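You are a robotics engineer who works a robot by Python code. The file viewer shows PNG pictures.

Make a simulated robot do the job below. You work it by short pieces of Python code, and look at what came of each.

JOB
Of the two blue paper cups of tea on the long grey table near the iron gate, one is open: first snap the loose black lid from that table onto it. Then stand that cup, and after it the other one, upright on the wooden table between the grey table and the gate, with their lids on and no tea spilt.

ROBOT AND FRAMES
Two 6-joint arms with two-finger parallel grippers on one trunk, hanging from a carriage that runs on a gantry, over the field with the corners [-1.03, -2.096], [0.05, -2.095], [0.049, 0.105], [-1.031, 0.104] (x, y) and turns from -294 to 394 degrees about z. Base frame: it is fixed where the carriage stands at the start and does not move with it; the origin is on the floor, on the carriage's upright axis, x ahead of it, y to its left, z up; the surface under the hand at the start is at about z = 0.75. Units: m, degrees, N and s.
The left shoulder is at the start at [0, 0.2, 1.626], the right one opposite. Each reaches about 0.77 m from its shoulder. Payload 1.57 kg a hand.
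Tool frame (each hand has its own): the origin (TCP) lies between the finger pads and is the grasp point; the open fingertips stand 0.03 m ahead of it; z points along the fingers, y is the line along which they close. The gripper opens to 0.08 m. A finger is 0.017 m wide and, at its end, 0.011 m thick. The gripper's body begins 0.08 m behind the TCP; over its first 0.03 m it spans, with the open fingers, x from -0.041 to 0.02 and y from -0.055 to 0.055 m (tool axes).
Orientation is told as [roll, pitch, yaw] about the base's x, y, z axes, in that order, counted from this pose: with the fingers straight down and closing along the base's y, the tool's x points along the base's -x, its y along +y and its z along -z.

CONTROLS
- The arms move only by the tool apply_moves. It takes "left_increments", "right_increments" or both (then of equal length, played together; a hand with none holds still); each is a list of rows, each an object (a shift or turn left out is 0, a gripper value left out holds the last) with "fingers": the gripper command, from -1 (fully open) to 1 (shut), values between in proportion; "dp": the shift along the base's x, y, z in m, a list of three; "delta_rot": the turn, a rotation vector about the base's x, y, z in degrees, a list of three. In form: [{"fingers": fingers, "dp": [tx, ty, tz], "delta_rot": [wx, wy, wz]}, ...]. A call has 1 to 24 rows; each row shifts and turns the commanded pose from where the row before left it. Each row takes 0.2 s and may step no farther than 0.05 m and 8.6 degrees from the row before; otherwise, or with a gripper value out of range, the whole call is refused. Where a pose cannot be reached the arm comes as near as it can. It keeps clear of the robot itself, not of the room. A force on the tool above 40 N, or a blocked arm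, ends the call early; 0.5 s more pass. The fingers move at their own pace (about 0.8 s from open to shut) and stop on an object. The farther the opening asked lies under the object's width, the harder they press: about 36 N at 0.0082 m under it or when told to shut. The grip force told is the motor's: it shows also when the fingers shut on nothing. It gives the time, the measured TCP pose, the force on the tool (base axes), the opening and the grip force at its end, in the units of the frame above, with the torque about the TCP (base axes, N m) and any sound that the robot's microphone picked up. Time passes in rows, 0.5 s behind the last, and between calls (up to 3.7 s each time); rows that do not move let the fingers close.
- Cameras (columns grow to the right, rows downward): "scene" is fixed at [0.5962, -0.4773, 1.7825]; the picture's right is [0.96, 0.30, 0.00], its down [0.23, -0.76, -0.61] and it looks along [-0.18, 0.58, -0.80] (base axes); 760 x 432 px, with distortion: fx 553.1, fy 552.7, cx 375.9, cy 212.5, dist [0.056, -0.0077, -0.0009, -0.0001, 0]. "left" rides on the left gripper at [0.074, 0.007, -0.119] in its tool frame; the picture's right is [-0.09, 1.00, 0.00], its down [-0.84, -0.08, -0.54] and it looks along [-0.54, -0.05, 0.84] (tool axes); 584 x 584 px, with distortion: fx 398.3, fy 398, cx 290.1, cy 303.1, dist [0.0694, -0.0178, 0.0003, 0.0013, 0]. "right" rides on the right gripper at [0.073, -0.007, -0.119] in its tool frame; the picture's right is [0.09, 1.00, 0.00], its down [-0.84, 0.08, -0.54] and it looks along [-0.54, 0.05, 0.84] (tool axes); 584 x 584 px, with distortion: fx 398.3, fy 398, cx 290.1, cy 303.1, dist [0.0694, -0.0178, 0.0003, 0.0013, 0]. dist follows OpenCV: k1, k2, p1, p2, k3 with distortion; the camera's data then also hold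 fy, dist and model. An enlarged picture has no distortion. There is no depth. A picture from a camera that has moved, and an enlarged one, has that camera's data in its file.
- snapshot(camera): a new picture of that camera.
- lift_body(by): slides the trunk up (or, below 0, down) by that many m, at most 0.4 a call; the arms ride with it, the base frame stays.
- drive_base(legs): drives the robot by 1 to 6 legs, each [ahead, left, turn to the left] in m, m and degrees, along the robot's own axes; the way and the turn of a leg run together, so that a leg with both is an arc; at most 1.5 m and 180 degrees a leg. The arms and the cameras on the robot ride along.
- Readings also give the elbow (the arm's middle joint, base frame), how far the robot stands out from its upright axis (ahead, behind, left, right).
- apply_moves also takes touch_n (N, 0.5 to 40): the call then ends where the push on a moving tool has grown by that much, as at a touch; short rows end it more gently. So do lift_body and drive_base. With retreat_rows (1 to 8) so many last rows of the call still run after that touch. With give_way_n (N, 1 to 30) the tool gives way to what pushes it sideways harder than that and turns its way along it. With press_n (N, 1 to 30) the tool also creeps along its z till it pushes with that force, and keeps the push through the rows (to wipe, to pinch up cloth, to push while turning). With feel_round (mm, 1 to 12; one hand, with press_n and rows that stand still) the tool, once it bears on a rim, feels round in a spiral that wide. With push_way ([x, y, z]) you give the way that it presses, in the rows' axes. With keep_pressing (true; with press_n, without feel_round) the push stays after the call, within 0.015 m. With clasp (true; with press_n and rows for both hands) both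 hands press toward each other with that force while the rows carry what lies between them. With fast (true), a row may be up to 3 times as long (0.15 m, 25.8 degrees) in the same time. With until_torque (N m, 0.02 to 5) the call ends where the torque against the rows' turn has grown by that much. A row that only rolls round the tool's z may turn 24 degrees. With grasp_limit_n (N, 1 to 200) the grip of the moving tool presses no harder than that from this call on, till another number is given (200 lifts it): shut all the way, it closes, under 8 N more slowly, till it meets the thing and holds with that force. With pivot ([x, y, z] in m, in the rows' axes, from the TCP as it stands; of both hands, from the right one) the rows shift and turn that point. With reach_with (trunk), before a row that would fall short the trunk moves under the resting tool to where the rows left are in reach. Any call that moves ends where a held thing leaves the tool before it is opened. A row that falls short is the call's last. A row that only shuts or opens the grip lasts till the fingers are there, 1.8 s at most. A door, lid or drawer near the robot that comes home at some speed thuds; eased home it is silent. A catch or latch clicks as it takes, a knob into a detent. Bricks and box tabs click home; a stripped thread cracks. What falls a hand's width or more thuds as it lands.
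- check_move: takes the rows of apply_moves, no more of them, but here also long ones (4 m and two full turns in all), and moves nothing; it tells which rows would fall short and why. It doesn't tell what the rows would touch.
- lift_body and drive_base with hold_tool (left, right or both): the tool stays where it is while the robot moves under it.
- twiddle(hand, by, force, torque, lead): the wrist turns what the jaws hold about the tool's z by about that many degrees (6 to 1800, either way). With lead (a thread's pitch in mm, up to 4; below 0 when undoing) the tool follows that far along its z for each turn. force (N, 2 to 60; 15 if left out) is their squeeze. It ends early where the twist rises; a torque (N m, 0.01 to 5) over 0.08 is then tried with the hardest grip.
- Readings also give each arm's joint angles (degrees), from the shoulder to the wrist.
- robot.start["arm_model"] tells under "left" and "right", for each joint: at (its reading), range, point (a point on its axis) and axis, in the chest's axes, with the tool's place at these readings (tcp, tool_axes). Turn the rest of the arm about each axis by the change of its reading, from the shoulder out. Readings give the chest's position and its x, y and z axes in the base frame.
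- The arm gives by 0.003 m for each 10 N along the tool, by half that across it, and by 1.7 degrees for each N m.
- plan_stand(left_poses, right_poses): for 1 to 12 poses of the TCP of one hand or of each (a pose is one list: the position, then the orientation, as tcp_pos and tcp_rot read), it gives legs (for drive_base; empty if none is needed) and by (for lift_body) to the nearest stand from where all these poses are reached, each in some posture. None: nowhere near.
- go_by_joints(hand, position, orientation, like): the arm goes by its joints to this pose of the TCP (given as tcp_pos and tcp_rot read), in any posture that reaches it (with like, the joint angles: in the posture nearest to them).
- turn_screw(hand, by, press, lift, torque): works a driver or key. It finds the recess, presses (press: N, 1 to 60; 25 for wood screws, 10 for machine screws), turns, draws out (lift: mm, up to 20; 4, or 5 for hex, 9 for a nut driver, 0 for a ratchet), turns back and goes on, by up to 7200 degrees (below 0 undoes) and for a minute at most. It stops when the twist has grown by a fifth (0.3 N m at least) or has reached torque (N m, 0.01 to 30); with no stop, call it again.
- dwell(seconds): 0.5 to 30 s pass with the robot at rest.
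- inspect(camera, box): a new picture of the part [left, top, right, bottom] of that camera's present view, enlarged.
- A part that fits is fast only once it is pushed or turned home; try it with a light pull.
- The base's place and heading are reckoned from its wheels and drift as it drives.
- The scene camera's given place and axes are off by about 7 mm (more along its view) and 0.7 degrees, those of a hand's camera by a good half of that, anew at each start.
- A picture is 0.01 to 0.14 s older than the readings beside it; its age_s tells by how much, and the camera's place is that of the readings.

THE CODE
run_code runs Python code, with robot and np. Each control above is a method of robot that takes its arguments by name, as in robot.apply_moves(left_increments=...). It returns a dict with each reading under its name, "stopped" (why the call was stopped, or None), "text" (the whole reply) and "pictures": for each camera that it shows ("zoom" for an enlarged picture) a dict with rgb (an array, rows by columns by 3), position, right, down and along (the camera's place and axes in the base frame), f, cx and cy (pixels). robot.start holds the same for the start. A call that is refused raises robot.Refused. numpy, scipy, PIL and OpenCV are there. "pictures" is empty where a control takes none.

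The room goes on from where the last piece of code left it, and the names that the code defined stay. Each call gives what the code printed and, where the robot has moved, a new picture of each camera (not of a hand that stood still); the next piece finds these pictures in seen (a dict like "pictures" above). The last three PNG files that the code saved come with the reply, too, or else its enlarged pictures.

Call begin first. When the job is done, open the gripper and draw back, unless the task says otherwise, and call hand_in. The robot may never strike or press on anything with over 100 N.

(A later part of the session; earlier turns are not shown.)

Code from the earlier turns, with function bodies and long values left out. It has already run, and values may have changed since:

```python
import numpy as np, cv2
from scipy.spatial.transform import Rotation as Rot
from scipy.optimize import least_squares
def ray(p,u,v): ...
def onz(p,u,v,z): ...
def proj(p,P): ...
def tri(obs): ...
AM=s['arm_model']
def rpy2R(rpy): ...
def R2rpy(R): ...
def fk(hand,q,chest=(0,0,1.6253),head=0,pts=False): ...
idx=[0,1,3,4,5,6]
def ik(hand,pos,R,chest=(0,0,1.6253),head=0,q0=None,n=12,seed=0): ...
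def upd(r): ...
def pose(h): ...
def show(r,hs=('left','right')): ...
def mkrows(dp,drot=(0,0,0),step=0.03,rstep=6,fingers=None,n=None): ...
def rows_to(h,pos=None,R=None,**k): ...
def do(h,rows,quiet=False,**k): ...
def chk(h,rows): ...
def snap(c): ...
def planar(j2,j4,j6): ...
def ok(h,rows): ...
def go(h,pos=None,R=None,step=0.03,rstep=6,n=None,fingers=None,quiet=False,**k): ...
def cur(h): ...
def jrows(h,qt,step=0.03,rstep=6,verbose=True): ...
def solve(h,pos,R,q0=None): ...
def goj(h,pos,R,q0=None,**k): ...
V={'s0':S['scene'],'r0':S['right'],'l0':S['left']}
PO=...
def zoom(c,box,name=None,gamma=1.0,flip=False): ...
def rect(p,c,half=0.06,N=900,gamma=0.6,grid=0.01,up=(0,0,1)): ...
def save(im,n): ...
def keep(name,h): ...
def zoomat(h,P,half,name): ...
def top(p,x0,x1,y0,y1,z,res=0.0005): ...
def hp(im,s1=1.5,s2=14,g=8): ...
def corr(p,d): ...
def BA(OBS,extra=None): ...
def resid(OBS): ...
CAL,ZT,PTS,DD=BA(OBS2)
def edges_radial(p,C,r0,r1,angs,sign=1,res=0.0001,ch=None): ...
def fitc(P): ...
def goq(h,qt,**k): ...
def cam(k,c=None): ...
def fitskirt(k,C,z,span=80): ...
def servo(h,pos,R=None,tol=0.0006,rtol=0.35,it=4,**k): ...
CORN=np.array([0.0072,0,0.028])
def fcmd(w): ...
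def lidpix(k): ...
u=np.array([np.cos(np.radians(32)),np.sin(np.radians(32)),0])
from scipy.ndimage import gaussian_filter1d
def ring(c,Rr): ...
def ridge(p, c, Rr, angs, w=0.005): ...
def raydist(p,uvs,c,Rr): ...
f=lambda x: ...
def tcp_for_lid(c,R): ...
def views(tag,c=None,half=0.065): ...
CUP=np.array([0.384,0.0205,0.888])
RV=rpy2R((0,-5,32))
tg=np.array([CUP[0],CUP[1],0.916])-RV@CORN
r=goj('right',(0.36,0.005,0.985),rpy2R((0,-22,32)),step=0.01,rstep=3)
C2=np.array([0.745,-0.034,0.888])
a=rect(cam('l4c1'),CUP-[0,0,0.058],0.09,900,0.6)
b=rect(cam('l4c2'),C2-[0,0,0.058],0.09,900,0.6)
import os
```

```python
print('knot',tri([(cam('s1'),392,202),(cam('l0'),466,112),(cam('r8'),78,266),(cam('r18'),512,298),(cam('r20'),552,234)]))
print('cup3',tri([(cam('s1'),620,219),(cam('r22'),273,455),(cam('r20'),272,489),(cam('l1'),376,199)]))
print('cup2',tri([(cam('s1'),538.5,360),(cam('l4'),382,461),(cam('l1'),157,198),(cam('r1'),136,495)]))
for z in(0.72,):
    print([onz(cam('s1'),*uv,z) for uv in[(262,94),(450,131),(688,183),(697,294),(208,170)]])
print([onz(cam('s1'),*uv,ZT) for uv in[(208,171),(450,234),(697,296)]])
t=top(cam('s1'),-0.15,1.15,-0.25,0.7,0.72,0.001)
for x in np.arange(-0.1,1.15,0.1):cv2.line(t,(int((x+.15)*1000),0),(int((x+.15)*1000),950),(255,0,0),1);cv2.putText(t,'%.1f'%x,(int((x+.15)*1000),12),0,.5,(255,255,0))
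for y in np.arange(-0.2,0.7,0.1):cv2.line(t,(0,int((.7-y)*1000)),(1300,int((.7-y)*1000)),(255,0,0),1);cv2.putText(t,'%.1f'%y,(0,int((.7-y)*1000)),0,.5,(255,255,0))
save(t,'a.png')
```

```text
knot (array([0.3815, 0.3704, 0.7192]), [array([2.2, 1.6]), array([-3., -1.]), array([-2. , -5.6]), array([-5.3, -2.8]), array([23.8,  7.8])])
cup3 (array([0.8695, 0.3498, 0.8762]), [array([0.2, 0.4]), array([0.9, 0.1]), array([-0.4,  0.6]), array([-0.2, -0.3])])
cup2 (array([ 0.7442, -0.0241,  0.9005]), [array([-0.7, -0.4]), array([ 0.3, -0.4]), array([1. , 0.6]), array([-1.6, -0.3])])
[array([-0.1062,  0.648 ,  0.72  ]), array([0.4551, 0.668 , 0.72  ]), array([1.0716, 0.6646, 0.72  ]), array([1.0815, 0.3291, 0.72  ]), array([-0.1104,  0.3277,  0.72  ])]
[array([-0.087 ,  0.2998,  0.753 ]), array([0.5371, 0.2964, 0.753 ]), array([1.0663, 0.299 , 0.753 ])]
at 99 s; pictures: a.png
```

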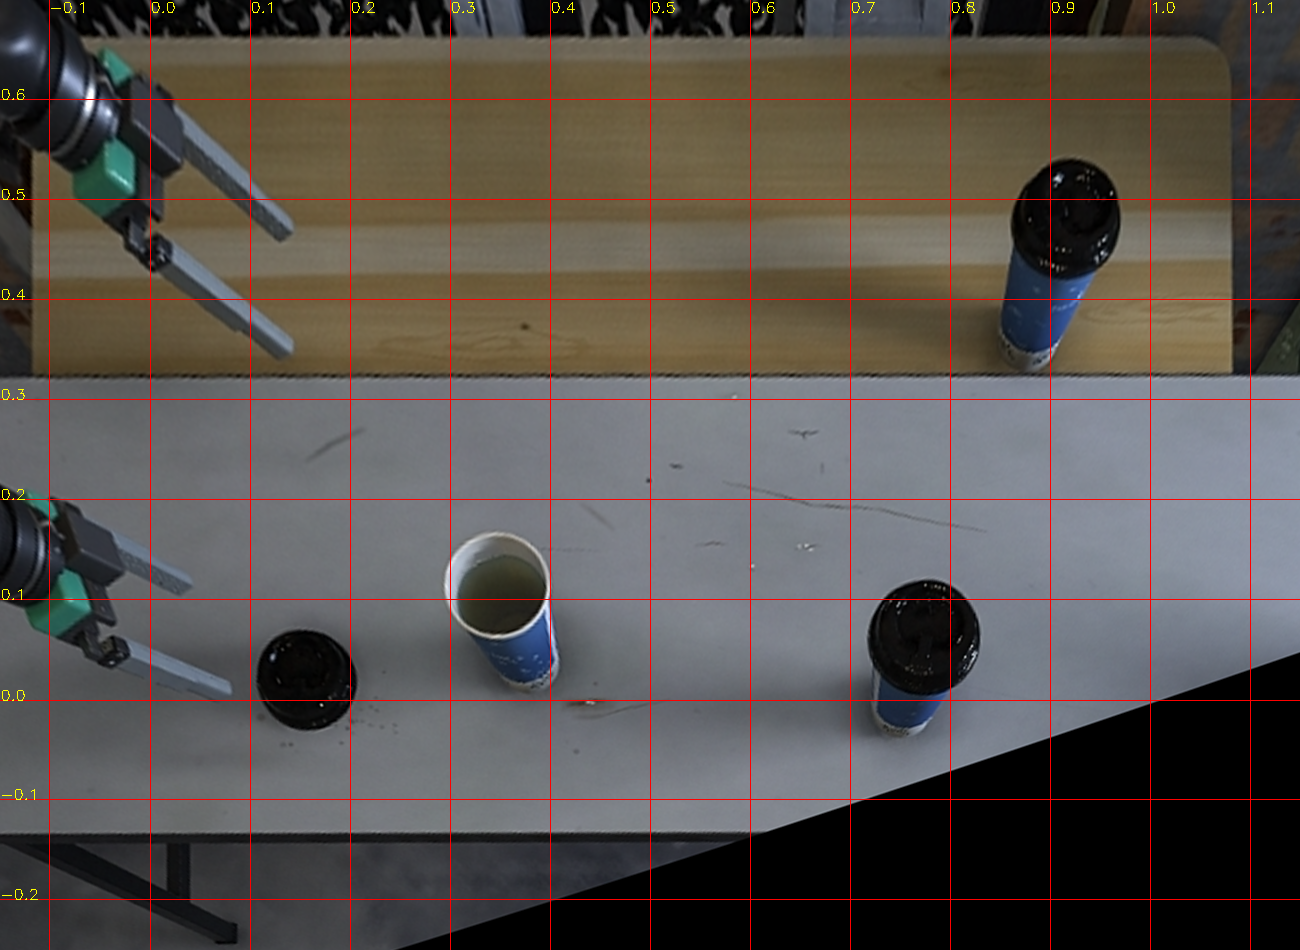

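```python
def Rside(psi,dl):
    a,d=np.radians(psi),np.radians(dl)
    z=np.array([np.cos(a)*np.cos(d),np.sin(a)*np.cos(d),-np.sin(d)]);x=np.array([np.cos(a)*np.sin(d),np.sin(a)*np.sin(d),np.cos(d)])
    return np.c_[x,np.cross(z,x),z]
RNG=np.array(AM['right']['range'])
def margin(q): return min(np.minimum(q-RNG[:,0],RNG[:,1]-q)[idx])
_,CH,HD=cur('right')
def aik(pos,R,cz,hand='right',ch=None,hd=None):
    # analytic-ish: wrist by 3 joints, then the two wrist branches
    ch=np.array([CH[0],CH[1],cz]) if ch is None else np.array([ch[0],ch[1],cz]);hd=HD if hd is None else hd
    W=np.array(pos)-0.225*R[:,2]
    def f(x): return fk(hand,[x[0],x[1],0,x[2],0,0,0],ch,hd,True)[2][5]-W
    sh=fk(hand,[0,0,0,60,0,0,0],ch,hd,True)[2][1];az=np.degrees(np.arctan2(*(W-sh)[[1,0]]))-hd;az=(az+180)%360-180
    j1=-az if hand=='right' else az
    o=least_squares(f,[j1,0,90],x_scale=50)
    if np.linalg.norm(o.fun)>1e-3: return []
    x=o.x;_,Rf=fk(hand,[x[0],x[1],0,x[2],0,0,0],ch,hd)
    M=Rf.T@R;out=[]
    a,b,c=Rot.from_matrix(M).as_euler('ZYZ',degrees=True)
    for aa,bb,cc in((a,b,c),(a+180,-b,c+180)):
        for s5 in(1,-1):
            for s6 in(1,-1):
                for s7 in (1,-1):
                    q=np.array([x[0],x[1],0,x[2],(s5*aa+180)%360-180,s6*bb,(s7*cc+180)%360-180])
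                    if np.abs(fk(hand,q,ch,hd)[1]-R).max()<5e-3 and not any(np.abs(q-w).max()<.1 for w in out): out.append(q)
    return out
C1=np.array([0.3845,0.0205]);C2=np.array([0.7442,-0.0245])
for nm,c,z,psis in(('c1',C1,0.825,(-20,0,60,75,90)),('c2',C2,0.825,(-15,15,30,45)),('d1',(0.25,0.44),0.80,(60,75,100,110)),('d2',(0.50,0.44),0.80,(40,75,90))):
    for cz in(1.2,1.27,1.34):
        for psi in psis:
            Q=[q for q in aik([c[0],c[1],z],Rside(psi,15),cz) if margin(q)>4]
            if Q: print(nm,cz,psi,[(np.round(q[idx]).astype(int).tolist(),int(margin(q))) for q in Q])
```

```text
c1 1.2 -20 [([-43, -12, 107, 104, 109, 90], 5)]
c1 1.2 0 [([-48, -27, 117, 105, 94, 90], 21)]
c1 1.2 60 [([76, -29, 119, -105, 90, -91], 25)]
c1 1.2 75 [([73, -18, 112, -105, 103, -90], 11)]
c1 1.27 -20 [([-43, -10, 87, 109, 104, 107], 10)]
c1 1.27 0 [([-48, -23, 98, 105, 89, 106], 25)]
c1 1.27 60 [([76, -25, 99, -104, 86, -106], 29)]
c1 1.27 75 [([73, -16, 92, -108, 98, -106], 16)]
c1 1.27 90 [([68, -6, 83, -110, 108, -108], 6)]
c1 1.34 -20 [([-43, -2, 60, 113, 97, 126], 17)]
c1 1.34 0 [([-48, -16, 73, 105, 85, 123], 30)]
c1 1.34 60 [([76, -18, 74, -103, 82, -123], 31)]
c1 1.34 75 [([73, -8, 66, -109, 92, -124], 22)]
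c1 1.34 90 [([68, 3, 54, -115, 100, -128], 15)]
c2 1.2 -15 [([24, 24, 61, -72, -37, -102], 17), ([24, 24, 61, 108, 37, 78], 55)]
c2 1.2 15 [([41, 18, 70, 37, -17, 142], 30), ([41, 18, 70, -143, 17, -38], 20)]
c2 1.2 30 [([49, 23, 63, 70, -35, 104], 20), ([49, 23, 63, -110, 35, -76], 53)]
c2 1.2 45 [([55, 35, 42, -99, 53, -95], 40)]
c2 1.27 15 [([41, 25, 40, 131, -13, 45], 32), ([41, 25, 40, -49, 13, -135], 37)]
c2 1.27 30 [([49, 38, 14, 118, -37, 47], 12), ([49, 38, 14, -62, 37, -133], 12)]
d1 1.2 60 [([-50, 20, 61, -76, -35, -96], 19), ([-50, 20, 61, 104, 35, 84], 57)]
d1 1.2 75 [([-41, 15, 69, -51, -15, -127], 40), ([-41, 15, 69, 129, 15, 53], 35)]
d1 1.2 100 [([-26, 18, 65, 72, -29, 102], 26), ([-26, 18, 65, -108, 29, -78], 56)]
d1 1.2 110 [([-21, 24, 56, 80, -42, 90], 12), ([-21, 24, 56, -100, 42, -90], 53)]
d1 1.27 75 [([-41, 24, 35, -143, -19, -32], 20), ([-41, 24, 35, 37, 19, 148], 24)]
d1 1.27 100 [([-26, 34, 14, 128, -36, 38], 12), ([-26, 34, 14, -52, 36, -142], 12)]
at 99 s; pictures: none, as the robot has not moved
```

```python
for cz in(1.2,1.24):
  for psi in(-38,-45):
    a=np.array([np.cos(np.radians(psi)),np.sin(np.radians(psi)),0])
    for nm,P,ps in(('pre',np.r_[C1,0.82]-0.11*a,psi),('grasp',np.r_[C1,0.825],psi),('lift',np.r_[C1,0.87],psi),('mid',(0.34,0.25,0.87),psi+28),('d1',(0.24,0.45,0.80),psi+55),('ret',np.array((0.24,0.45,0.80))-0.11*Rside(psi+55,0)[:,2],psi+55)):
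        Q=[q for q in aik(P,Rside(ps,15),cz,'left') if margin(q)>0]
        print(cz,psi,nm,[(np.round(q[idx]).astype(int).tolist(),int(margin(q))) for q in Q], np.round(fk('left',Q[0],(CH[0],CH[1],cz),HD,True)[2][3],3) if Q else '')
print(fk('right',[75,-15,0,140,0,-50,0],CH,HD,True))
```

```text
1.2 -38 pre [([-33, -5, 99, 68, -53, 107], 1), ([-33, -5, 99, -112, 53, -73], 47)] [-0.105  0.171  0.895]
1.2 -38 grasp [([-48, 10, 82, 63, -39, 113], 16), ([-48, 10, 82, -117, 39, -67], 46)] [-0.023  0.166  0.908]
1.2 -38 lift [([-48, 10, 93, 52, -45, 127], 10), ([-48, 10, 93, -128, 45, -53], 36)] [-0.023  0.166  0.908]
1.2 -38 mid [([-19, -1, 107, 51, -47, 129], 7), ([-19, -1, 107, -129, 47, -51], 35)] [-0.085  0.183  0.897]
1.2 -38 d1 [([11, -2, 91, 68, -42, 106], 13), ([11, -2, 91, -112, 42, -74], 52)] [-0.096  0.19   0.896]
1.2 -38 ret [([33, -15, 103, -106, 62, -84], 43)] [-0.118  0.125  0.899]
1.2 -45 pre [([-28, 1, 93, -108, 64, -79], 50)] [-0.073  0.182  0.898]
1.2 -45 grasp [([-45, 14, 77, 69, -48, 105], 7), ([-45, 14, 77, -111, 48, -75], 52)] [-0.005  0.172  0.914]
1.2 -45 lift [([-45, 13, 88, 61, -53, 118], 2), ([-45, 13, 88, -119, 53, -62], 44)] [-0.006  0.172  0.913]
1.2 -45 mid [([-15, 2, 103, -121, 56, -59], 43)] [-0.071  0.193  0.899]
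1.2 -45 d1 [([15, 2, 87, 72, -52, 100], 3), ([15, 2, 87, -108, 52, -80], 56)] [-0.088  0.208  0.898]
1.2 -45 ret [([38, -8, 97, -105, 73, -86], 41)] [-0.111  0.16   0.895]
1.24 -38 pre [([-33, -4, 88, 75, -50, 95], 4), ([-33, -4, 88, -105, 50, -85], 58)] [-0.099  0.173  0.935]
1.24 -38 grasp [([-48, 12, 70, 76, -35, 97], 19), ([-48, 12, 70, -104, 35, -83], 58)] [-0.014  0.166  0.951]
1.24 -38 lift [([-48, 10, 83, 61, -39, 115], 15), ([-48, 10, 83, -119, 39, -65], 45)] [-0.023  0.166  0.948]
1.24 -38 mid [([-19, -1, 98, 59, -42, 118], 13), ([-19, -1, 98, -121, 42, -62], 43)] [-0.086  0.182  0.936]
1.24 -38 d1 [([11, 0, 79, 80, -39, 90], 16), ([11, 0, 79, -100, 39, -90], 64)] [-0.091  0.199  0.937]
1.24 -38 ret [([33, -13, 92, -101, 60, -95], 52)] [-0.116  0.135  0.937]
1.24 -45 pre [([-28, 2, 81, -103, 62, -89], 53)] [-0.066  0.184  0.939]
1.24 -45 grasp [([-45, 16, 64, 79, -45, 91], 10), ([-45, 16, 64, -101, 45, -89], 62)] [0.005 0.172 0.958]
1.24 -45 lift [([-45, 14, 78, 68, -48, 107], 6), ([-45, 14, 78, -112, 48, -73], 51)] [-0.005  0.172  0.954]
1.24 -45 mid [([-15, 2, 94, 66, -52, 110], 3), ([-15, 2, 94, -114, 52, -70], 49)] [-0.072  0.193  0.938]
1.24 -45 d1 [([15, 4, 74, 80, -49, 87], 5), ([15, 4, 74, -100, 49, -93], 64)] [-0.083  0.218  0.94 ]
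1.24 -45 ret [([38, -6, 86, -102, 71, -97], 43)] [-0.109  0.17   0.935]
(array([ 0.5087, -0.2979,  1.3722]), array([[-0.2254,  0.4923,  0.8407],
       [ 0.1275,  0.8704, -0.4755],
       [-0.9659, -0.    , -0.259 ]]), [array([ 0.1754, -0.1094,  1.7194]), array([ 0.1754, -0.1094,  1.6242]), array([ 0.1549, -0.0978,  1.5364]), array([ 0.1352, -0.0867,  1.323 ]), array([ 0.2056, -0.1263,  1.3388]), array([ 0.3195, -0.1909,  1.4304]), array([ 0.3784, -0.2241,  1.4123])])
at 99 s; pictures: none, as the robot has not moved
```

```python
r=goq('right',[14,-18,0,115,0,-45,0])
r=goq('right',[70,-15,0,138,0,-48,0])
r=goq('left',[0,-5,0,85,49,-41,-121])
qt=np.array([-28,-6,0,90,-105,55,-85.]);q,c,hd=cur('left');P,R=fk('left',qt,c,hd);print(P,R2rpy(R))
for t in np.linspace(0,1,6):print(fk('left',q+(qt-q)*t,c,hd)[0])
r=upd(robot.go_by_joints(hand='left',position=P.tolist(),orientation=R2rpy(R).tolist(),like=qt.tolist()));show(r)
```

```text
path [[0.362, 0.006, 0.987], [0.379, 0.016, 1.005], [0.395, 0.026, 1.024], [0.41, 0.035, 1.044], [0.424, 0.044, 1.065], [0.437, 0.052, 1.087], [0.448, 0.059, 1.11], [0.459, 0.065, 1.134], [0.468, 0.07, 1.158], [0.476, 0.075, 1.183]] n 9
stopped: None t 101.1
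  right [0.4762, 0.0722, 1.1795] [0.4, -51.8, 31.4] F [0.5, -0.2, -0.2] T [0.0, 0.02, 0.02] w 0.0622 g 0.0 q [14.8, -18.1, 0.0, 114.7, 1.4, -44.8, -1.4]
  chest [0.033, 0.0304, 1.6242] base [0.0321, 0.0278, 45.7]
  | right joints allow a turn about the tool's z of: [170.0, -170.0]
path [[0.476, 0.074, 1.181], [0.508, 0.034, 1.206], [0.532, -0.011, 1.232], [0.549, -0.061, 1.259], [0.557, -0.113, 1.285], [0.556, -0.167, 1.312], [0.546, -0.219, 1.338], [0.527, -0.27, 1.365]] n 14
stopped: None t 104.4
  right [0.5277, -0.2721, 1.3657] [0.8, -75.3, -25.0] F [-0.2, 0.1, 0.3] T [0.01, -0.01, 0.0] w 0.0622 g 0.1 q [70.9, -15.0, 0.0, 138.1, 1.6, -47.8, -1.2]
  chest [0.033, 0.0305, 1.6242] base [0.0321, 0.0278, 45.7]
  | right joints allow a turn about the tool's z of: [170.0, -170.0]
path [[0.071, 0.22, 0.913], [0.106, 0.257, 0.935], [0.14, 0.291, 0.964], [0.173, 0.319, 1.001], [0.202, 0.342, 1.045], [0.227, 0.359, 1.094]] n 11
stopped: None t 107.2
  left [0.2376, 0.3656, 1.1212] [51.6, -26.5, -61.7] F [0.2, 0.1, -0.5] T [-0.01, 0.02, 0.01] w 0.0801 g 0.0 q [0.4, -5.1, 0.0, 85.1, 49.2, -41.5, -121.2]
  chest [0.033, 0.0304, 1.6242] base [0.0321, 0.0278, 45.7]
  | left joints allow a turn about the tool's z of: [50.0, -290.0]
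[0.283  0.1075 1.2006] [  4.637   74.2335 147.0493]
[0.2369 0.3654 1.1207]
[0.2324 0.4241 1.1359]
[0.2622 0.429  1.2082]
[0.3076 0.3504 1.2724]
[0.3243 0.2187 1.2723]
[0.283  0.1075 1.2006]
stopped: None t 110.7
  left [0.2839, 0.1062, 1.2002] [5.3, 74.3, 147.6] F [0.8, 0.4, 1.0] T [0.05, 0.04, 0.0] w 0.0801 g 0.1 q [-27.9, -6.1, 0.0, 90.0, -104.8, 55.1, -85.0]
  right [0.5279, -0.2719, 1.3654] [0.6, -75.3, -24.9] F [0.5, 0.1, -0.8] T [-0.01, -0.01, 0.02] w 0.0622 g 0.1 q [70.7, -15.0, 0.0, 138.0, 1.2, -47.7, -0.8]
  chest [0.033, 0.0304, 1.6242] base [0.0321, 0.0278, 45.7]
at 111 s; pictures: scene, right, left
```

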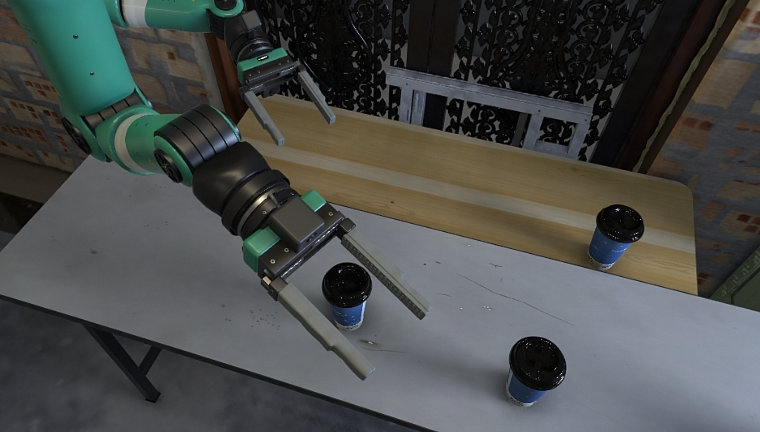

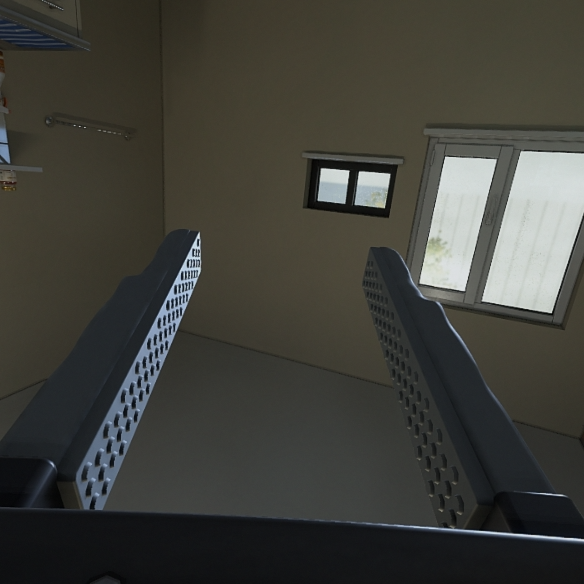

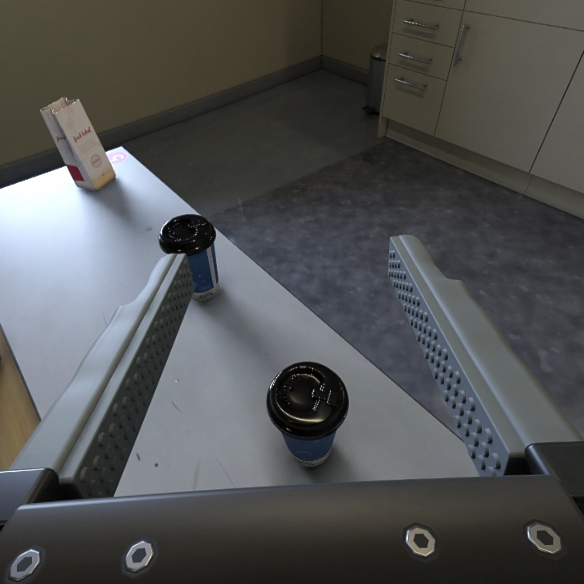

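```python
keep('l5','left')
PSI=-40;RS=Rside(PSI,15);a=Rside(PSI,0)[:,2]
r=goj('left',np.r_[C1,1.205]-0.125*a,RS)
r=upd(robot.lift_body(by=-0.27));show(r)
print(r['left_elbow'],r['right_elbow'])
keep('l6','left')
```

```text
q [ -28.7   -4.2    0.    88.5 -104.3   56.6  -86.8] err 0.0
path [[0.282, 0.108, 1.201], [0.289, 0.101, 1.205]] n 1
stopped: None t 111.4
  left [0.2893, 0.0996, 1.2052] [0.1, 74.7, 140.0] F [0.6, -0.2, 0.0] T [-0.01, 0.05, 0.01] w 0.0801 g 0.0 q [-28.7, -4.2, 0.0, 89.0, -104.9, 56.6, -86.1]
  chest [0.033, 0.0304, 1.6242] base [0.0321, 0.0278, 45.7]
  | left joints allow a turn about the tool's z of: [80.0, -260.0]
stopped: None t 115.2
  left [0.2895, 0.101, 0.9349] [0.0, 74.7, 139.9] F [-0.2, -0.1, -0.3] T [0.03, -0.02, -0.01] w 0.0801 g 0.1 q [-28.8, -4.0, 0.0, 88.0, -104.3, 56.4, -87.1]
  right [0.528, -0.2718, 1.096] [0.6, -75.3, -24.9] F [0.2, -0.1, -0.5] T [-0.01, 0.01, 0.01] w 0.0622 g 0.1 q [70.7, -15.3, 0.0, 137.5, 1.2, -47.0, -0.9]
  chest [0.0338, 0.0303, 1.3561] base [0.0321, 0.0278, 45.7]
[-0.0982, 0.1716, 1.052] [0.1325, -0.0914, 1.0574]
at 115 s; pictures: scene, right, left
```

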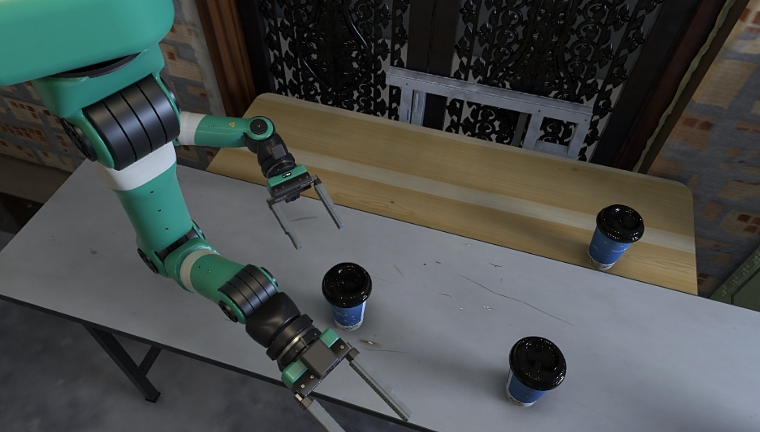

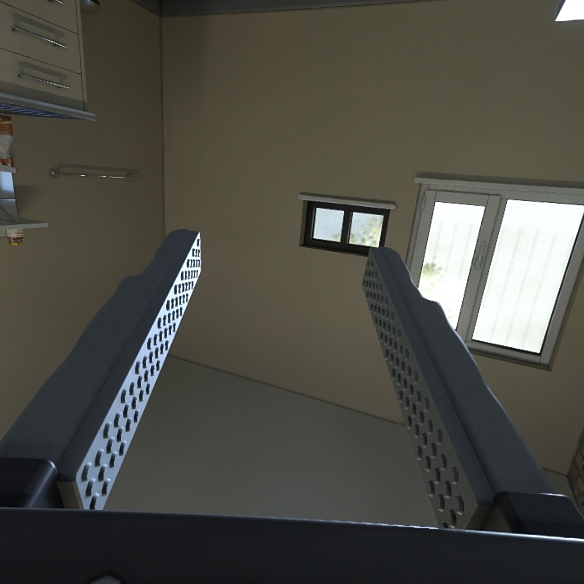

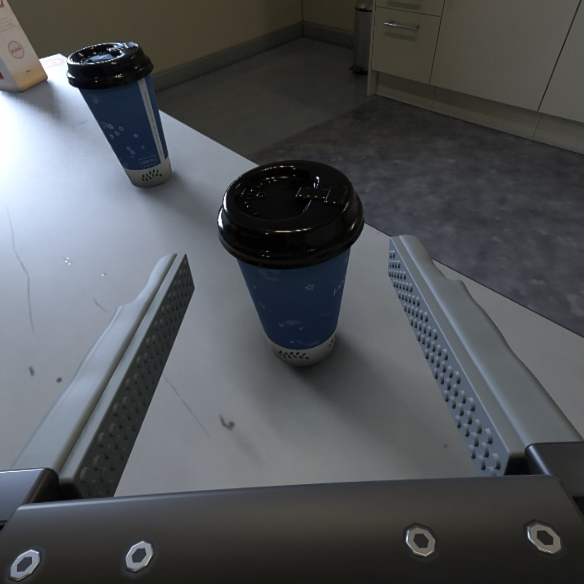

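```python
r=upd(robot.lift_body(by=-0.118));show(r)
keep('l7','left')
def padc(k,h,uvs):
    p=cam(k);P,R=PO[k];out=[]
    for uv in uvs:
        o,d=ray(p,*uv);o=R.T@(o-P);d=R.T@d;out.append(o+d*(0.028-o[2])/d[2])
    return np.array(out)
print(padc('l7','left',[(186,253.5),(194.5,287),(390,237),(388,272)]))
def overlay(k,c,z0,name='a.png'):
    p=cam(k);im=cv2.resize((255*(V[k]['rgb']/255.)**.7).astype(np.uint8),None,fx=2,fy=2,interpolation=cv2.INTER_CUBIC)
    for h,rr in((0,0.0292),(0.0275,0.0321),(0.13,0.0477)):
        for q in proj(p,ring([c[0],c[1],z0+h],rr))[::8]: cv2.circle(im,tuple(int(round(2*v+.5)) for v in q),1,(255,60,60),-1)
    save(im,name)
overlay('l7',C1,ZT)
```

```text
stopped: None t 117.3
  left [0.2897, 0.1003, 0.8174] [0.1, 74.7, 140.0] F [0.2, -0.7, 0.6] T [-0.01, 0.03, 0.0] w 0.0801 g 0.0 q [-28.8, -4.1, 0.0, 88.9, -104.8, 56.6, -86.2]
  right [0.5276, -0.2714, 0.9789] [0.6, -75.3, -24.9] F [0.4, -0.2, -0.2] T [-0.01, 0.03, 0.02] w 0.0622 g 0.0 q [70.7, -15.0, 0.0, 138.1, 1.2, -47.8, -0.8]
  chest [0.0331, 0.0291, 1.2369] base [0.0321, 0.0278, 45.7]
[[ 0.0058 -0.0409  0.028 ]
 [-0.0099 -0.0409  0.028 ]
 [ 0.0058  0.0407  0.028 ]
 [-0.0099  0.0407  0.028 ]]
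at 117 s; pictures: scene, right, left, a.png
```

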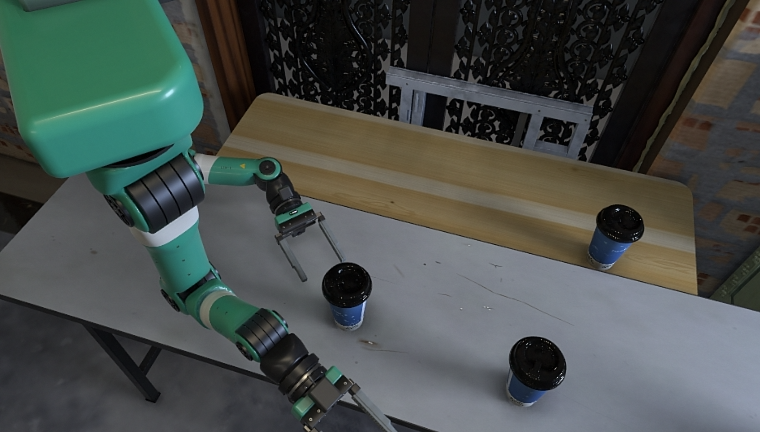

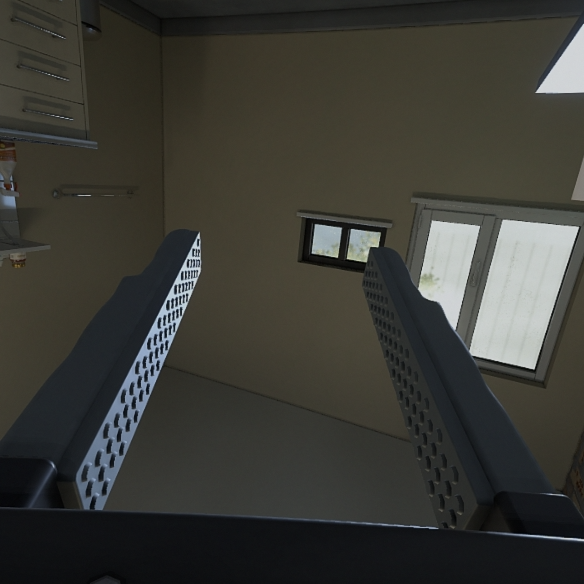

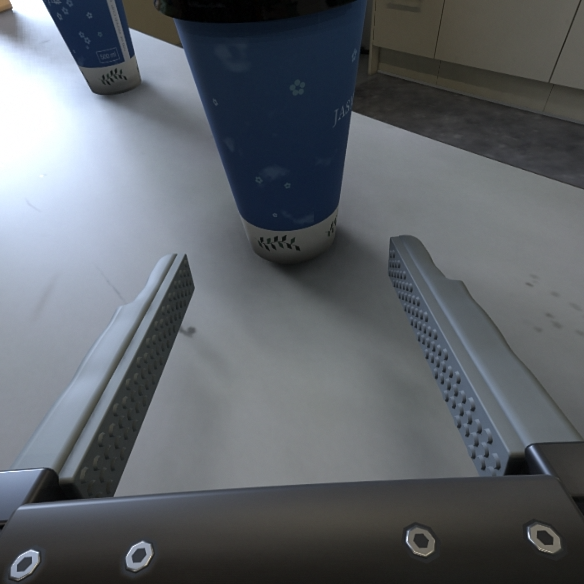

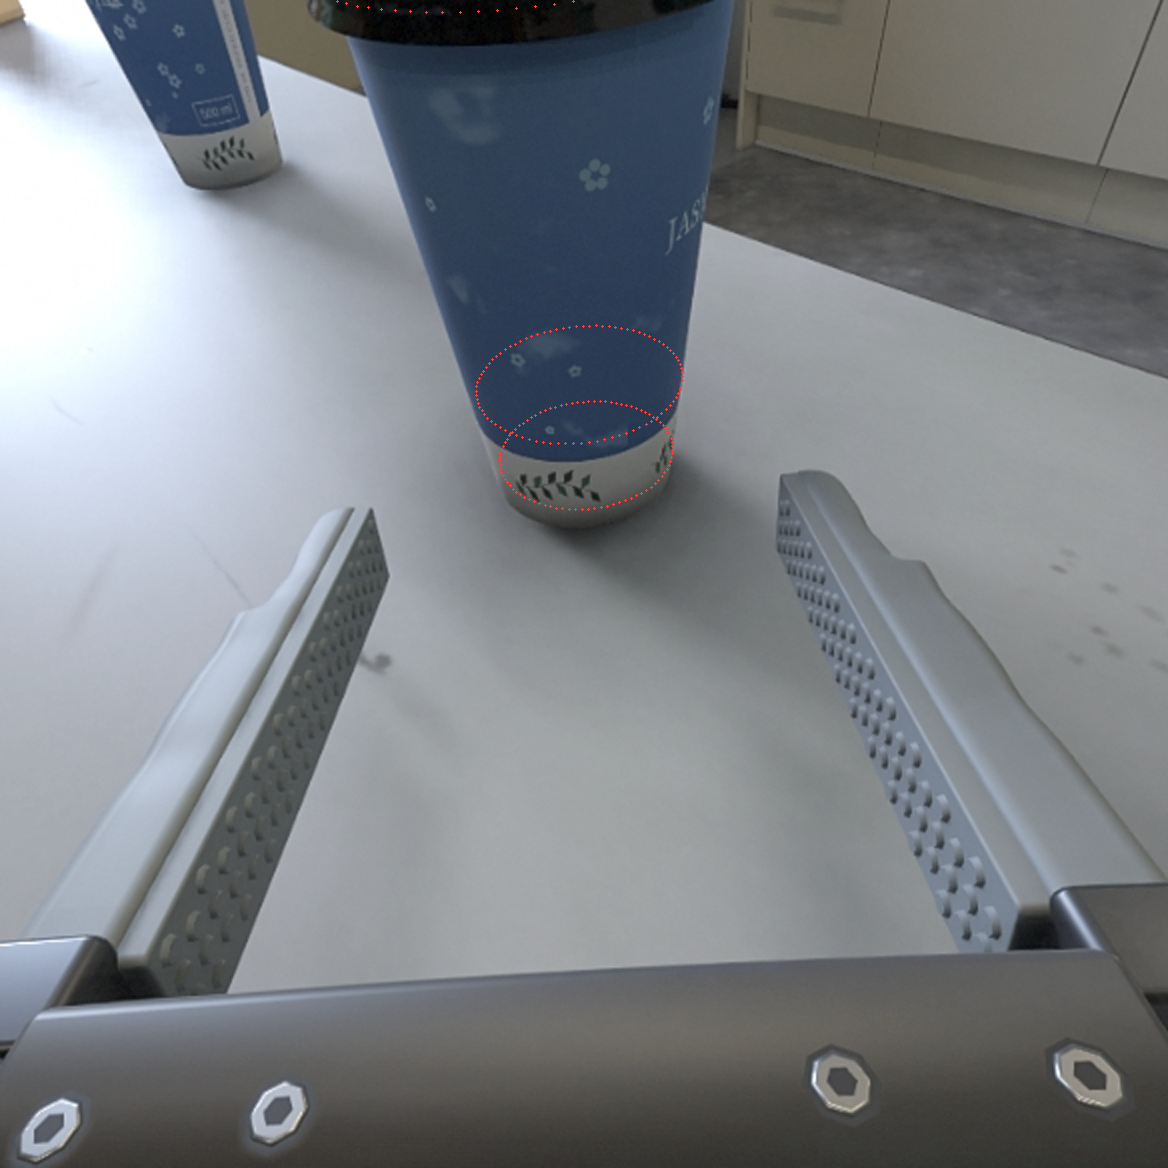

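```python
def conefit(k,c,z0,hs=np.arange(0.035,0.115,0.005),show_=False):
    p=cam(k);im=V[k]['rgb'].astype(np.float32);ch=(im[...,2]-im[...,0])/(im.sum(2)+30)*300
    c=np.array(c[:2],float)
    for it in range(2):
        pts=[]
        for h in hs:
            C=np.r_[c,z0+h];rr=0.02925+0.1055*h;v=C-p['position'];v[2]=0;v/=np.linalg.norm(v);n=np.array([-v[1],v[0],0])
            for sg in(1,-1):
                ss=np.arange(rr-0.007,rr+0.008,0.0001);uv=proj(p,C+sg*ss[:,None]*n).astype(np.float32)
                if uv.min()<2 or uv.max()>581: continue
                val=cv2.remap(ch,uv[None,:,0],uv[None,:,1],cv2.INTER_LINEAR)[0];d=gaussian_filter1d(val,4,order=1);i=np.argmin(d)
                pts.append(uv[i])
        rays=[ray(p,*q) for q in pts];H=np.linspace(-0.02,0.16,400)
        def f(x):
            out=[]
            for o,d in rays:
                t=np.linspace(0.03,0.9,3000);X=o+t[:,None]*d
                out.append(np.min(np.hypot(X[:,0]-x[0],X[:,1]-x[1])-(0.02925+0.1055*(X[:,2]-z0))))
            return np.array(out)*1000
        o=least_squares(f,c,loss='cauchy',f_scale=.3,diff_step=1e-4);c=o.x
    P,R=PO[k];t=np.r_[c,P[2]]-P
    return c,np.median(np.abs(o.fun)),len(pts),'ahead %.4f side(y) %.4f'%(t[:2]@R[:2,2]/np.linalg.norm(R[:2,2]),t@R[:,1])
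print(conefit('l7',C1,ZT),conefit('l6',C1,ZT,np.arange(0.035,0.09,0.005)))
r=go('left',np.r_[C1,0.815]-0.06*a,RS,step=0.01,touch_n=3)
keep('l8','left');print(conefit('l8',C1,ZT,np.arange(0.03,0.085,0.005)))
```

```text
(array([0.3835, 0.0227]), np.float64(0.16418806435380268), 32, 'ahead 0.1218 side(y) -0.0011') (array([0.3852, 0.0235]), np.float64(0.08030775104594934), 22, 'ahead 0.1231 side(y) -0.0024')
stopped: None t 120.4
  left [0.3379, 0.0591, 0.8152] [-1.7, 75.1, 138.4] F [0.2, 0.3, -0.5] T [0.02, 0.0, 0.01] w 0.0801 g 0.1 q [-39.8, 3.6, 0.0, 78.8, -103.5, 45.3, -86.3]
  chest [0.0332, 0.029, 1.2368] base [0.0321, 0.0278, 45.7]
  | left joints allow a turn about the tool's z of: [80.0, -260.0]
(array([0.383 , 0.0241]), np.float64(0.07355540349616649), 24, 'ahead 0.0571 side(y) -0.0021')
at 120 s; pictures: scene, left
```

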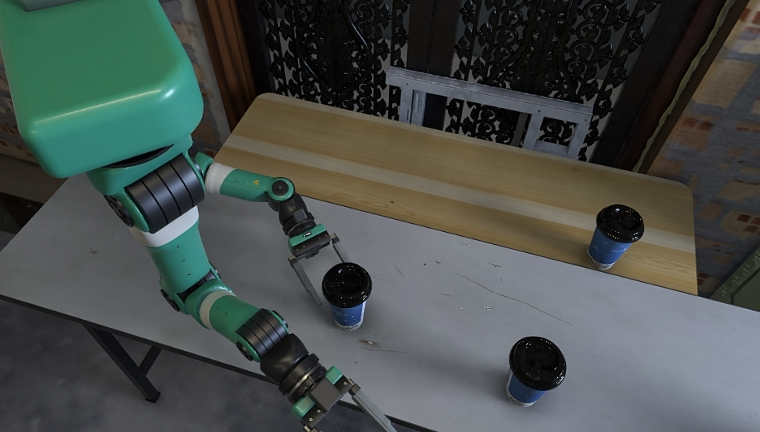

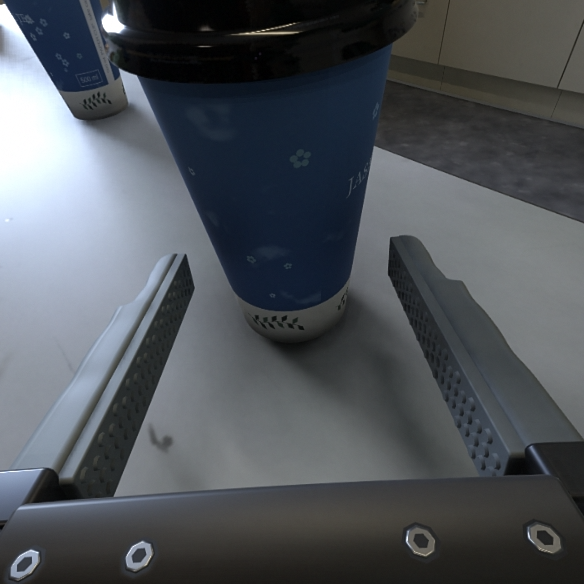

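```python
C1L=np.array([0.3836,0.0235])
r=go('left',np.r_[C1L,0.815]-0.04*a,RS,step=0.006,touch_n=2.5)
if not r['stopped']: r=go('left',np.r_[C1L,0.816],RS,step=0.005,touch_n=2.5)
keep('l9','left');print(conefit('l9',C1L,ZT,np.arange(0.07,0.10,0.003)))
```

```text
stopped: None t 121.7
  left [0.3538, 0.0495, 0.8126] [1.1, 75.2, 140.9] F [-0.4, 0.6, -0.7] T [0.01, 0.0, 0.02] w 0.0801 g 0.0 q [-41.6, 6.9, 0.0, 74.3, -102.2, 43.4, -86.9]
  chest [0.0331, 0.029, 1.2368] base [0.0321, 0.0278, 45.7]
  | left joints allow a turn about the tool's z of: [80.0, -260.0]
stopped: None t 123.8
  left [0.3854, 0.0244, 0.818] [0.0, 75.0, 140.0] F [0.5, -0.3, 0.4] T [-0.06, 0.03, 0.03] w 0.0801 g 0.0 q [-46.8, 13.0, 0.0, 67.6, -102.5, 38.2, -86.1]
  chest [0.0332, 0.029, 1.2368] base [0.0321, 0.0278, 45.7]
  | left joints allow a turn about the tool's z of: [80.0, -260.0]
(array([0.3827, 0.0226]), np.float64(0.051341889352799625), 20, 'ahead -0.0009 side(y) 0.0031')
at 124 s; pictures: scene, left
```

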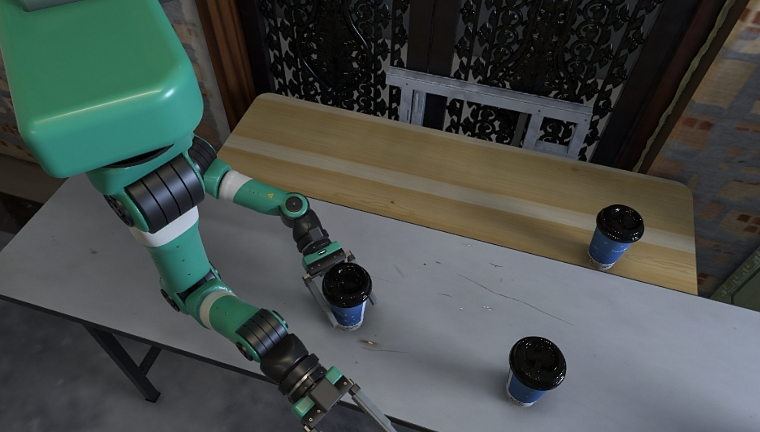

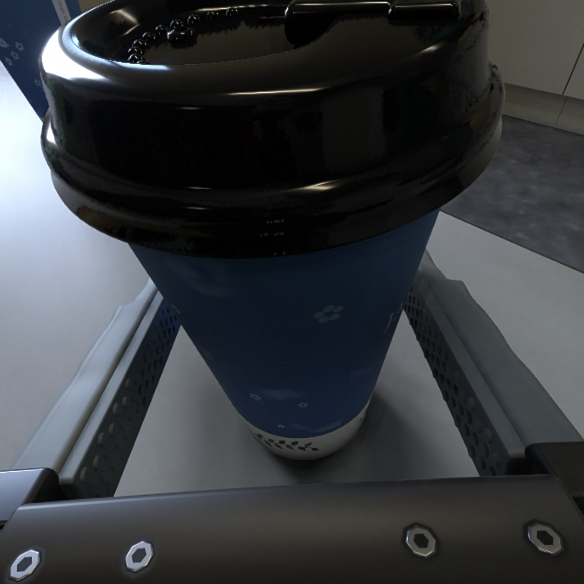

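```python
P,R=pose('left')
r=do('left',mkrows(0.0027*R[:,1],n=3)+mkrows((0,0,0.004),n=3)+[{}],touch_n=2.5)
keep('l10','left');cf=conefit('l10',C1L,ZT,np.arange(0.07,0.10,0.003));print(cf)
```

```text
stopped: None t 125.3
  left [0.3823, 0.0215, 0.8217] [-0.1, 74.8, 139.8] F [0.4, 0.0, -0.1] T [-0.04, -0.03, 0.0] w 0.0801 g 0.0 q [-47.1, 12.2, 0.0, 69.7, -104.3, 38.2, -83.8]
  chest [0.0331, 0.029, 1.2368] base [0.0321, 0.0278, 45.7]
  | left joints allow a turn about the tool's z of: [90.0, -250.0]
(array([0.3833, 0.0229]), np.float64(0.042717223503168505), 20, 'ahead -0.0002 side(y) -0.0017')
at 125 s; pictures: scene, left
```

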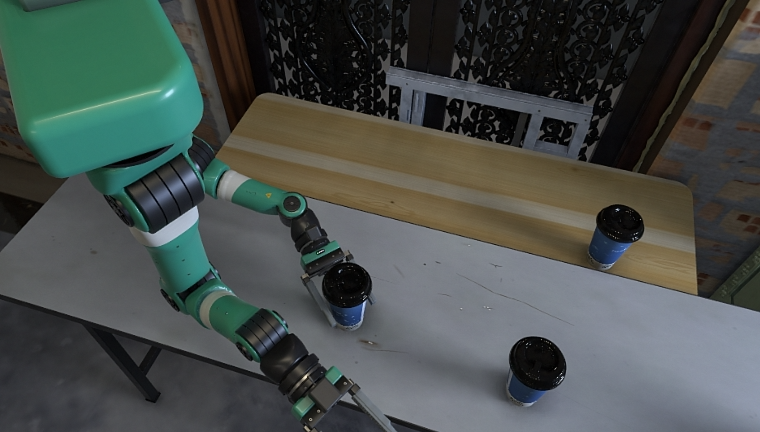

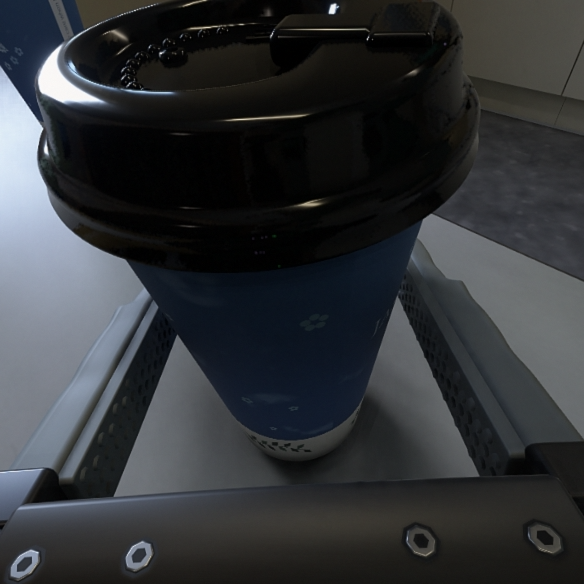

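```python
P,R=pose('left')
r=do('left',mkrows(-0.0008*R[:,1],n=2)+[{},{}])
keep('l11','left');print(conefit('l11',C1L,ZT,np.arange(0.07,0.10,0.003)))
r=do('left',[{'fingers':fcmd(0.066)},{},{},{},{},{}],grasp_limit_n=7.5)
keep('l12','left');print(conefit('l12',C1L,ZT,np.arange(0.07,0.10,0.003)))
ZG=pose('left')[0][2]
r=do('left',mkrows((0,0,0.012),step=0.002)+[{},{},{}])
keep('l13','left')
r=upd(robot.dwell(seconds=3));show(r,('left',));print(r.get('left_mean force'))
keep('l14','left')
save(np.hstack([V[k]['rgb'] for k in('l12','l13','l14')]),'a.png')
```

```text
stopped: None t 126.2
  left [0.3824, 0.0215, 0.8218] [0.0, 74.8, 139.9] F [-0.1, 0.5, 0.0] T [0.01, 0.03, 0.03] w 0.0801 g 0.0 q [-47.1, 12.2, 0.0, 69.7, -104.2, 38.2, -83.8]
  chest [0.0331, 0.029, 1.2368] base [0.0321, 0.0278, 45.7]
  | left joints allow a turn about the tool's z of: [90.0, -250.0]
(array([0.3832, 0.0229]), np.float64(0.062030182587956284), 20, 'ahead -0.0003 side(y) -0.0016')
stopped: None t 128.5
  left [0.3828, 0.0211, 0.8217] [-0.7, 74.9, 139.4] F [0.5, 0.5, -0.6] T [0.02, 0.03, -0.03] w 0.0711 g 4.7 q [-47.2, 12.3, 0.0, 69.6, -104.1, 38.1, -84.0]
  chest [0.0331, 0.029, 1.2368] base [0.0321, 0.0278, 45.7]
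  | left joints allow a turn about the tool's z of: [90.0, -250.0]
(array([0.3855, 0.0205]), np.float64(0.09626945050159388), 20, 'ahead 0.0024 side(y) -0.0013')
stopped: None t 130.4
  left [0.3817, 0.0218, 0.8337] [-0.2, 74.8, 139.8] F [-0.3, 0.1, -3.8] T [0.01, -0.01, 0.0] w 0.0711 g 5.0 q [-47.0, 11.5, 0.0, 73.8, -108.3, 39.2, -78.7]
  chest [0.0329, 0.029, 1.2368] base [0.0321, 0.0278, 45.7]
  | left joints allow a turn about the tool's z of: [90.0, -250.0]
stopped: None t 133.4
  left [0.3817, 0.0218, 0.8337] [-0.4, 74.9, 139.7] F [-0.1, 0.4, -3.6] T [-0.03, 0.03, 0.0] w 0.0711 g 5.1 q [-47.0, 11.5, 0.0, 73.8, -108.2, 39.2, -78.8]
  chest [0.0329, 0.029, 1.2368] base [0.0321, 0.0278, 45.7]
[-0.03, 0.12, -3.86]
at 133 s; pictures: scene, left, a.png
```

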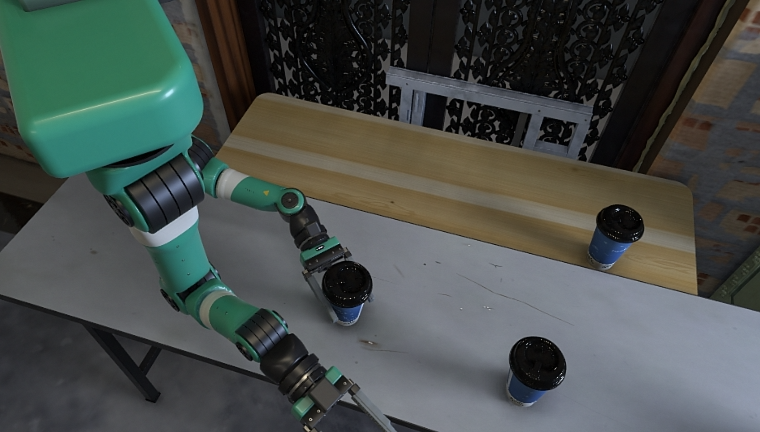

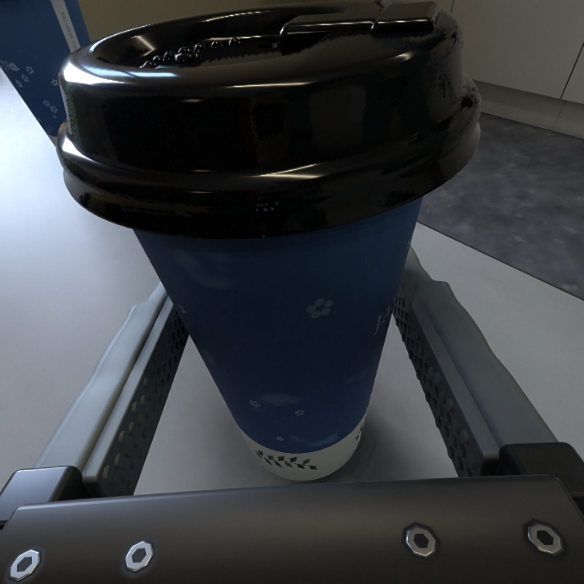

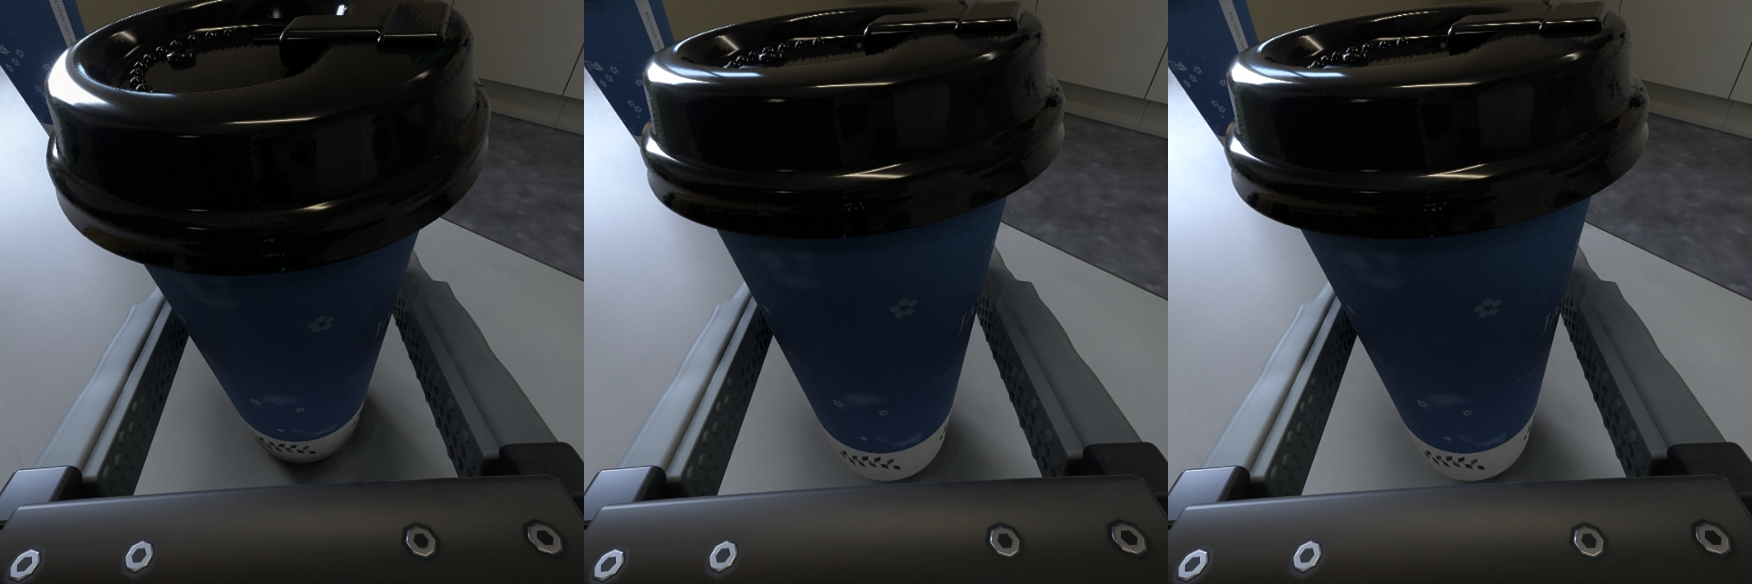

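```python
def feat(k,uv,w=9):
    g=V[k]['rgb'][...,1].astype(float);x,y=uv
    for _ in range(3):
        sub=g[int(y)-w:int(y)+w+1,int(x)-w:int(x)+w+1];s_=np.clip(sub-np.median(sub)-0.4*(sub.max()-np.median(sub)),0,None)
        yy,xx=np.mgrid[-w:w+1,-w:w+1];x=int(x)+(s_*xx).sum()/s_.sum();y=int(y)+(s_*yy).sum()/s_.sum()
    return np.array([x,y])
def oncone(p,uv,c,z0):
    o,d=ray(p,*uv);t=np.linspace(0.03,0.5,10000);X=o+t[:,None]*d
    i=np.argmax(np.hypot(X[:,0]-c[0],X[:,1]-c[1])<0.02925+0.1055*(X[:,2]-z0));return X[i]
pa=[feat('l12',(321,323),14),feat('l12',(257,401),6),feat('l12',(300,410),6),feat('l12',(280,429),4),np.array([298,462.]),np.array([283,274.])]
pb=[feat('l14',(319,308),14),feat('l14',(255,404),6),feat('l14',(299,412),6),feat('l14',(279,438),4)]
X=np.array([oncone(cam('l12'),q,(0.3845,0.0213),ZT) for q in pa[:4]]);print(X,pa,pb)
P12,R12=PO['l12'];P14,R14=PO['l14']
def f(x):
    Xn=(Rot.from_rotvec(R12[:,1]*x[0],degrees=True).apply(X-P12-[0,0,x[1]])+[0,0,x[1]+x[2]])@R12@R14.T+P14
    return (proj(cam('l14'),Xn)-pb).ravel()
o=least_squares(f,[0,0,0.]);print(o.x,o.fun)
zoom('scene',[290,240,410,340],'sz',0.6)
```

```text
[[0.3488 0.0385 0.852 ]
 [0.3681 0.052  0.8059]
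 [0.3572 0.0423 0.8022]
 [0.3651 0.0471 0.7816]] [array([320.7145, 323.6056]), array([255.3207, 401.3025]), array([299.3972, 409.45  ]), array([279.7653, 429.4796]), array([298., 462.]), array([283., 274.])] [array([319.6547, 307.4253]), array([253.706 , 402.9698]), array([298.9838, 412.4364]), array([279.156 , 437.9758])]
[-6.5852 -0.016  -0.0051] [-2.3816  0.3274  0.0488  0.0786 -1.0145 -0.4239 -0.7189  0.3033]
at 133 s; pictures: sz.png
```

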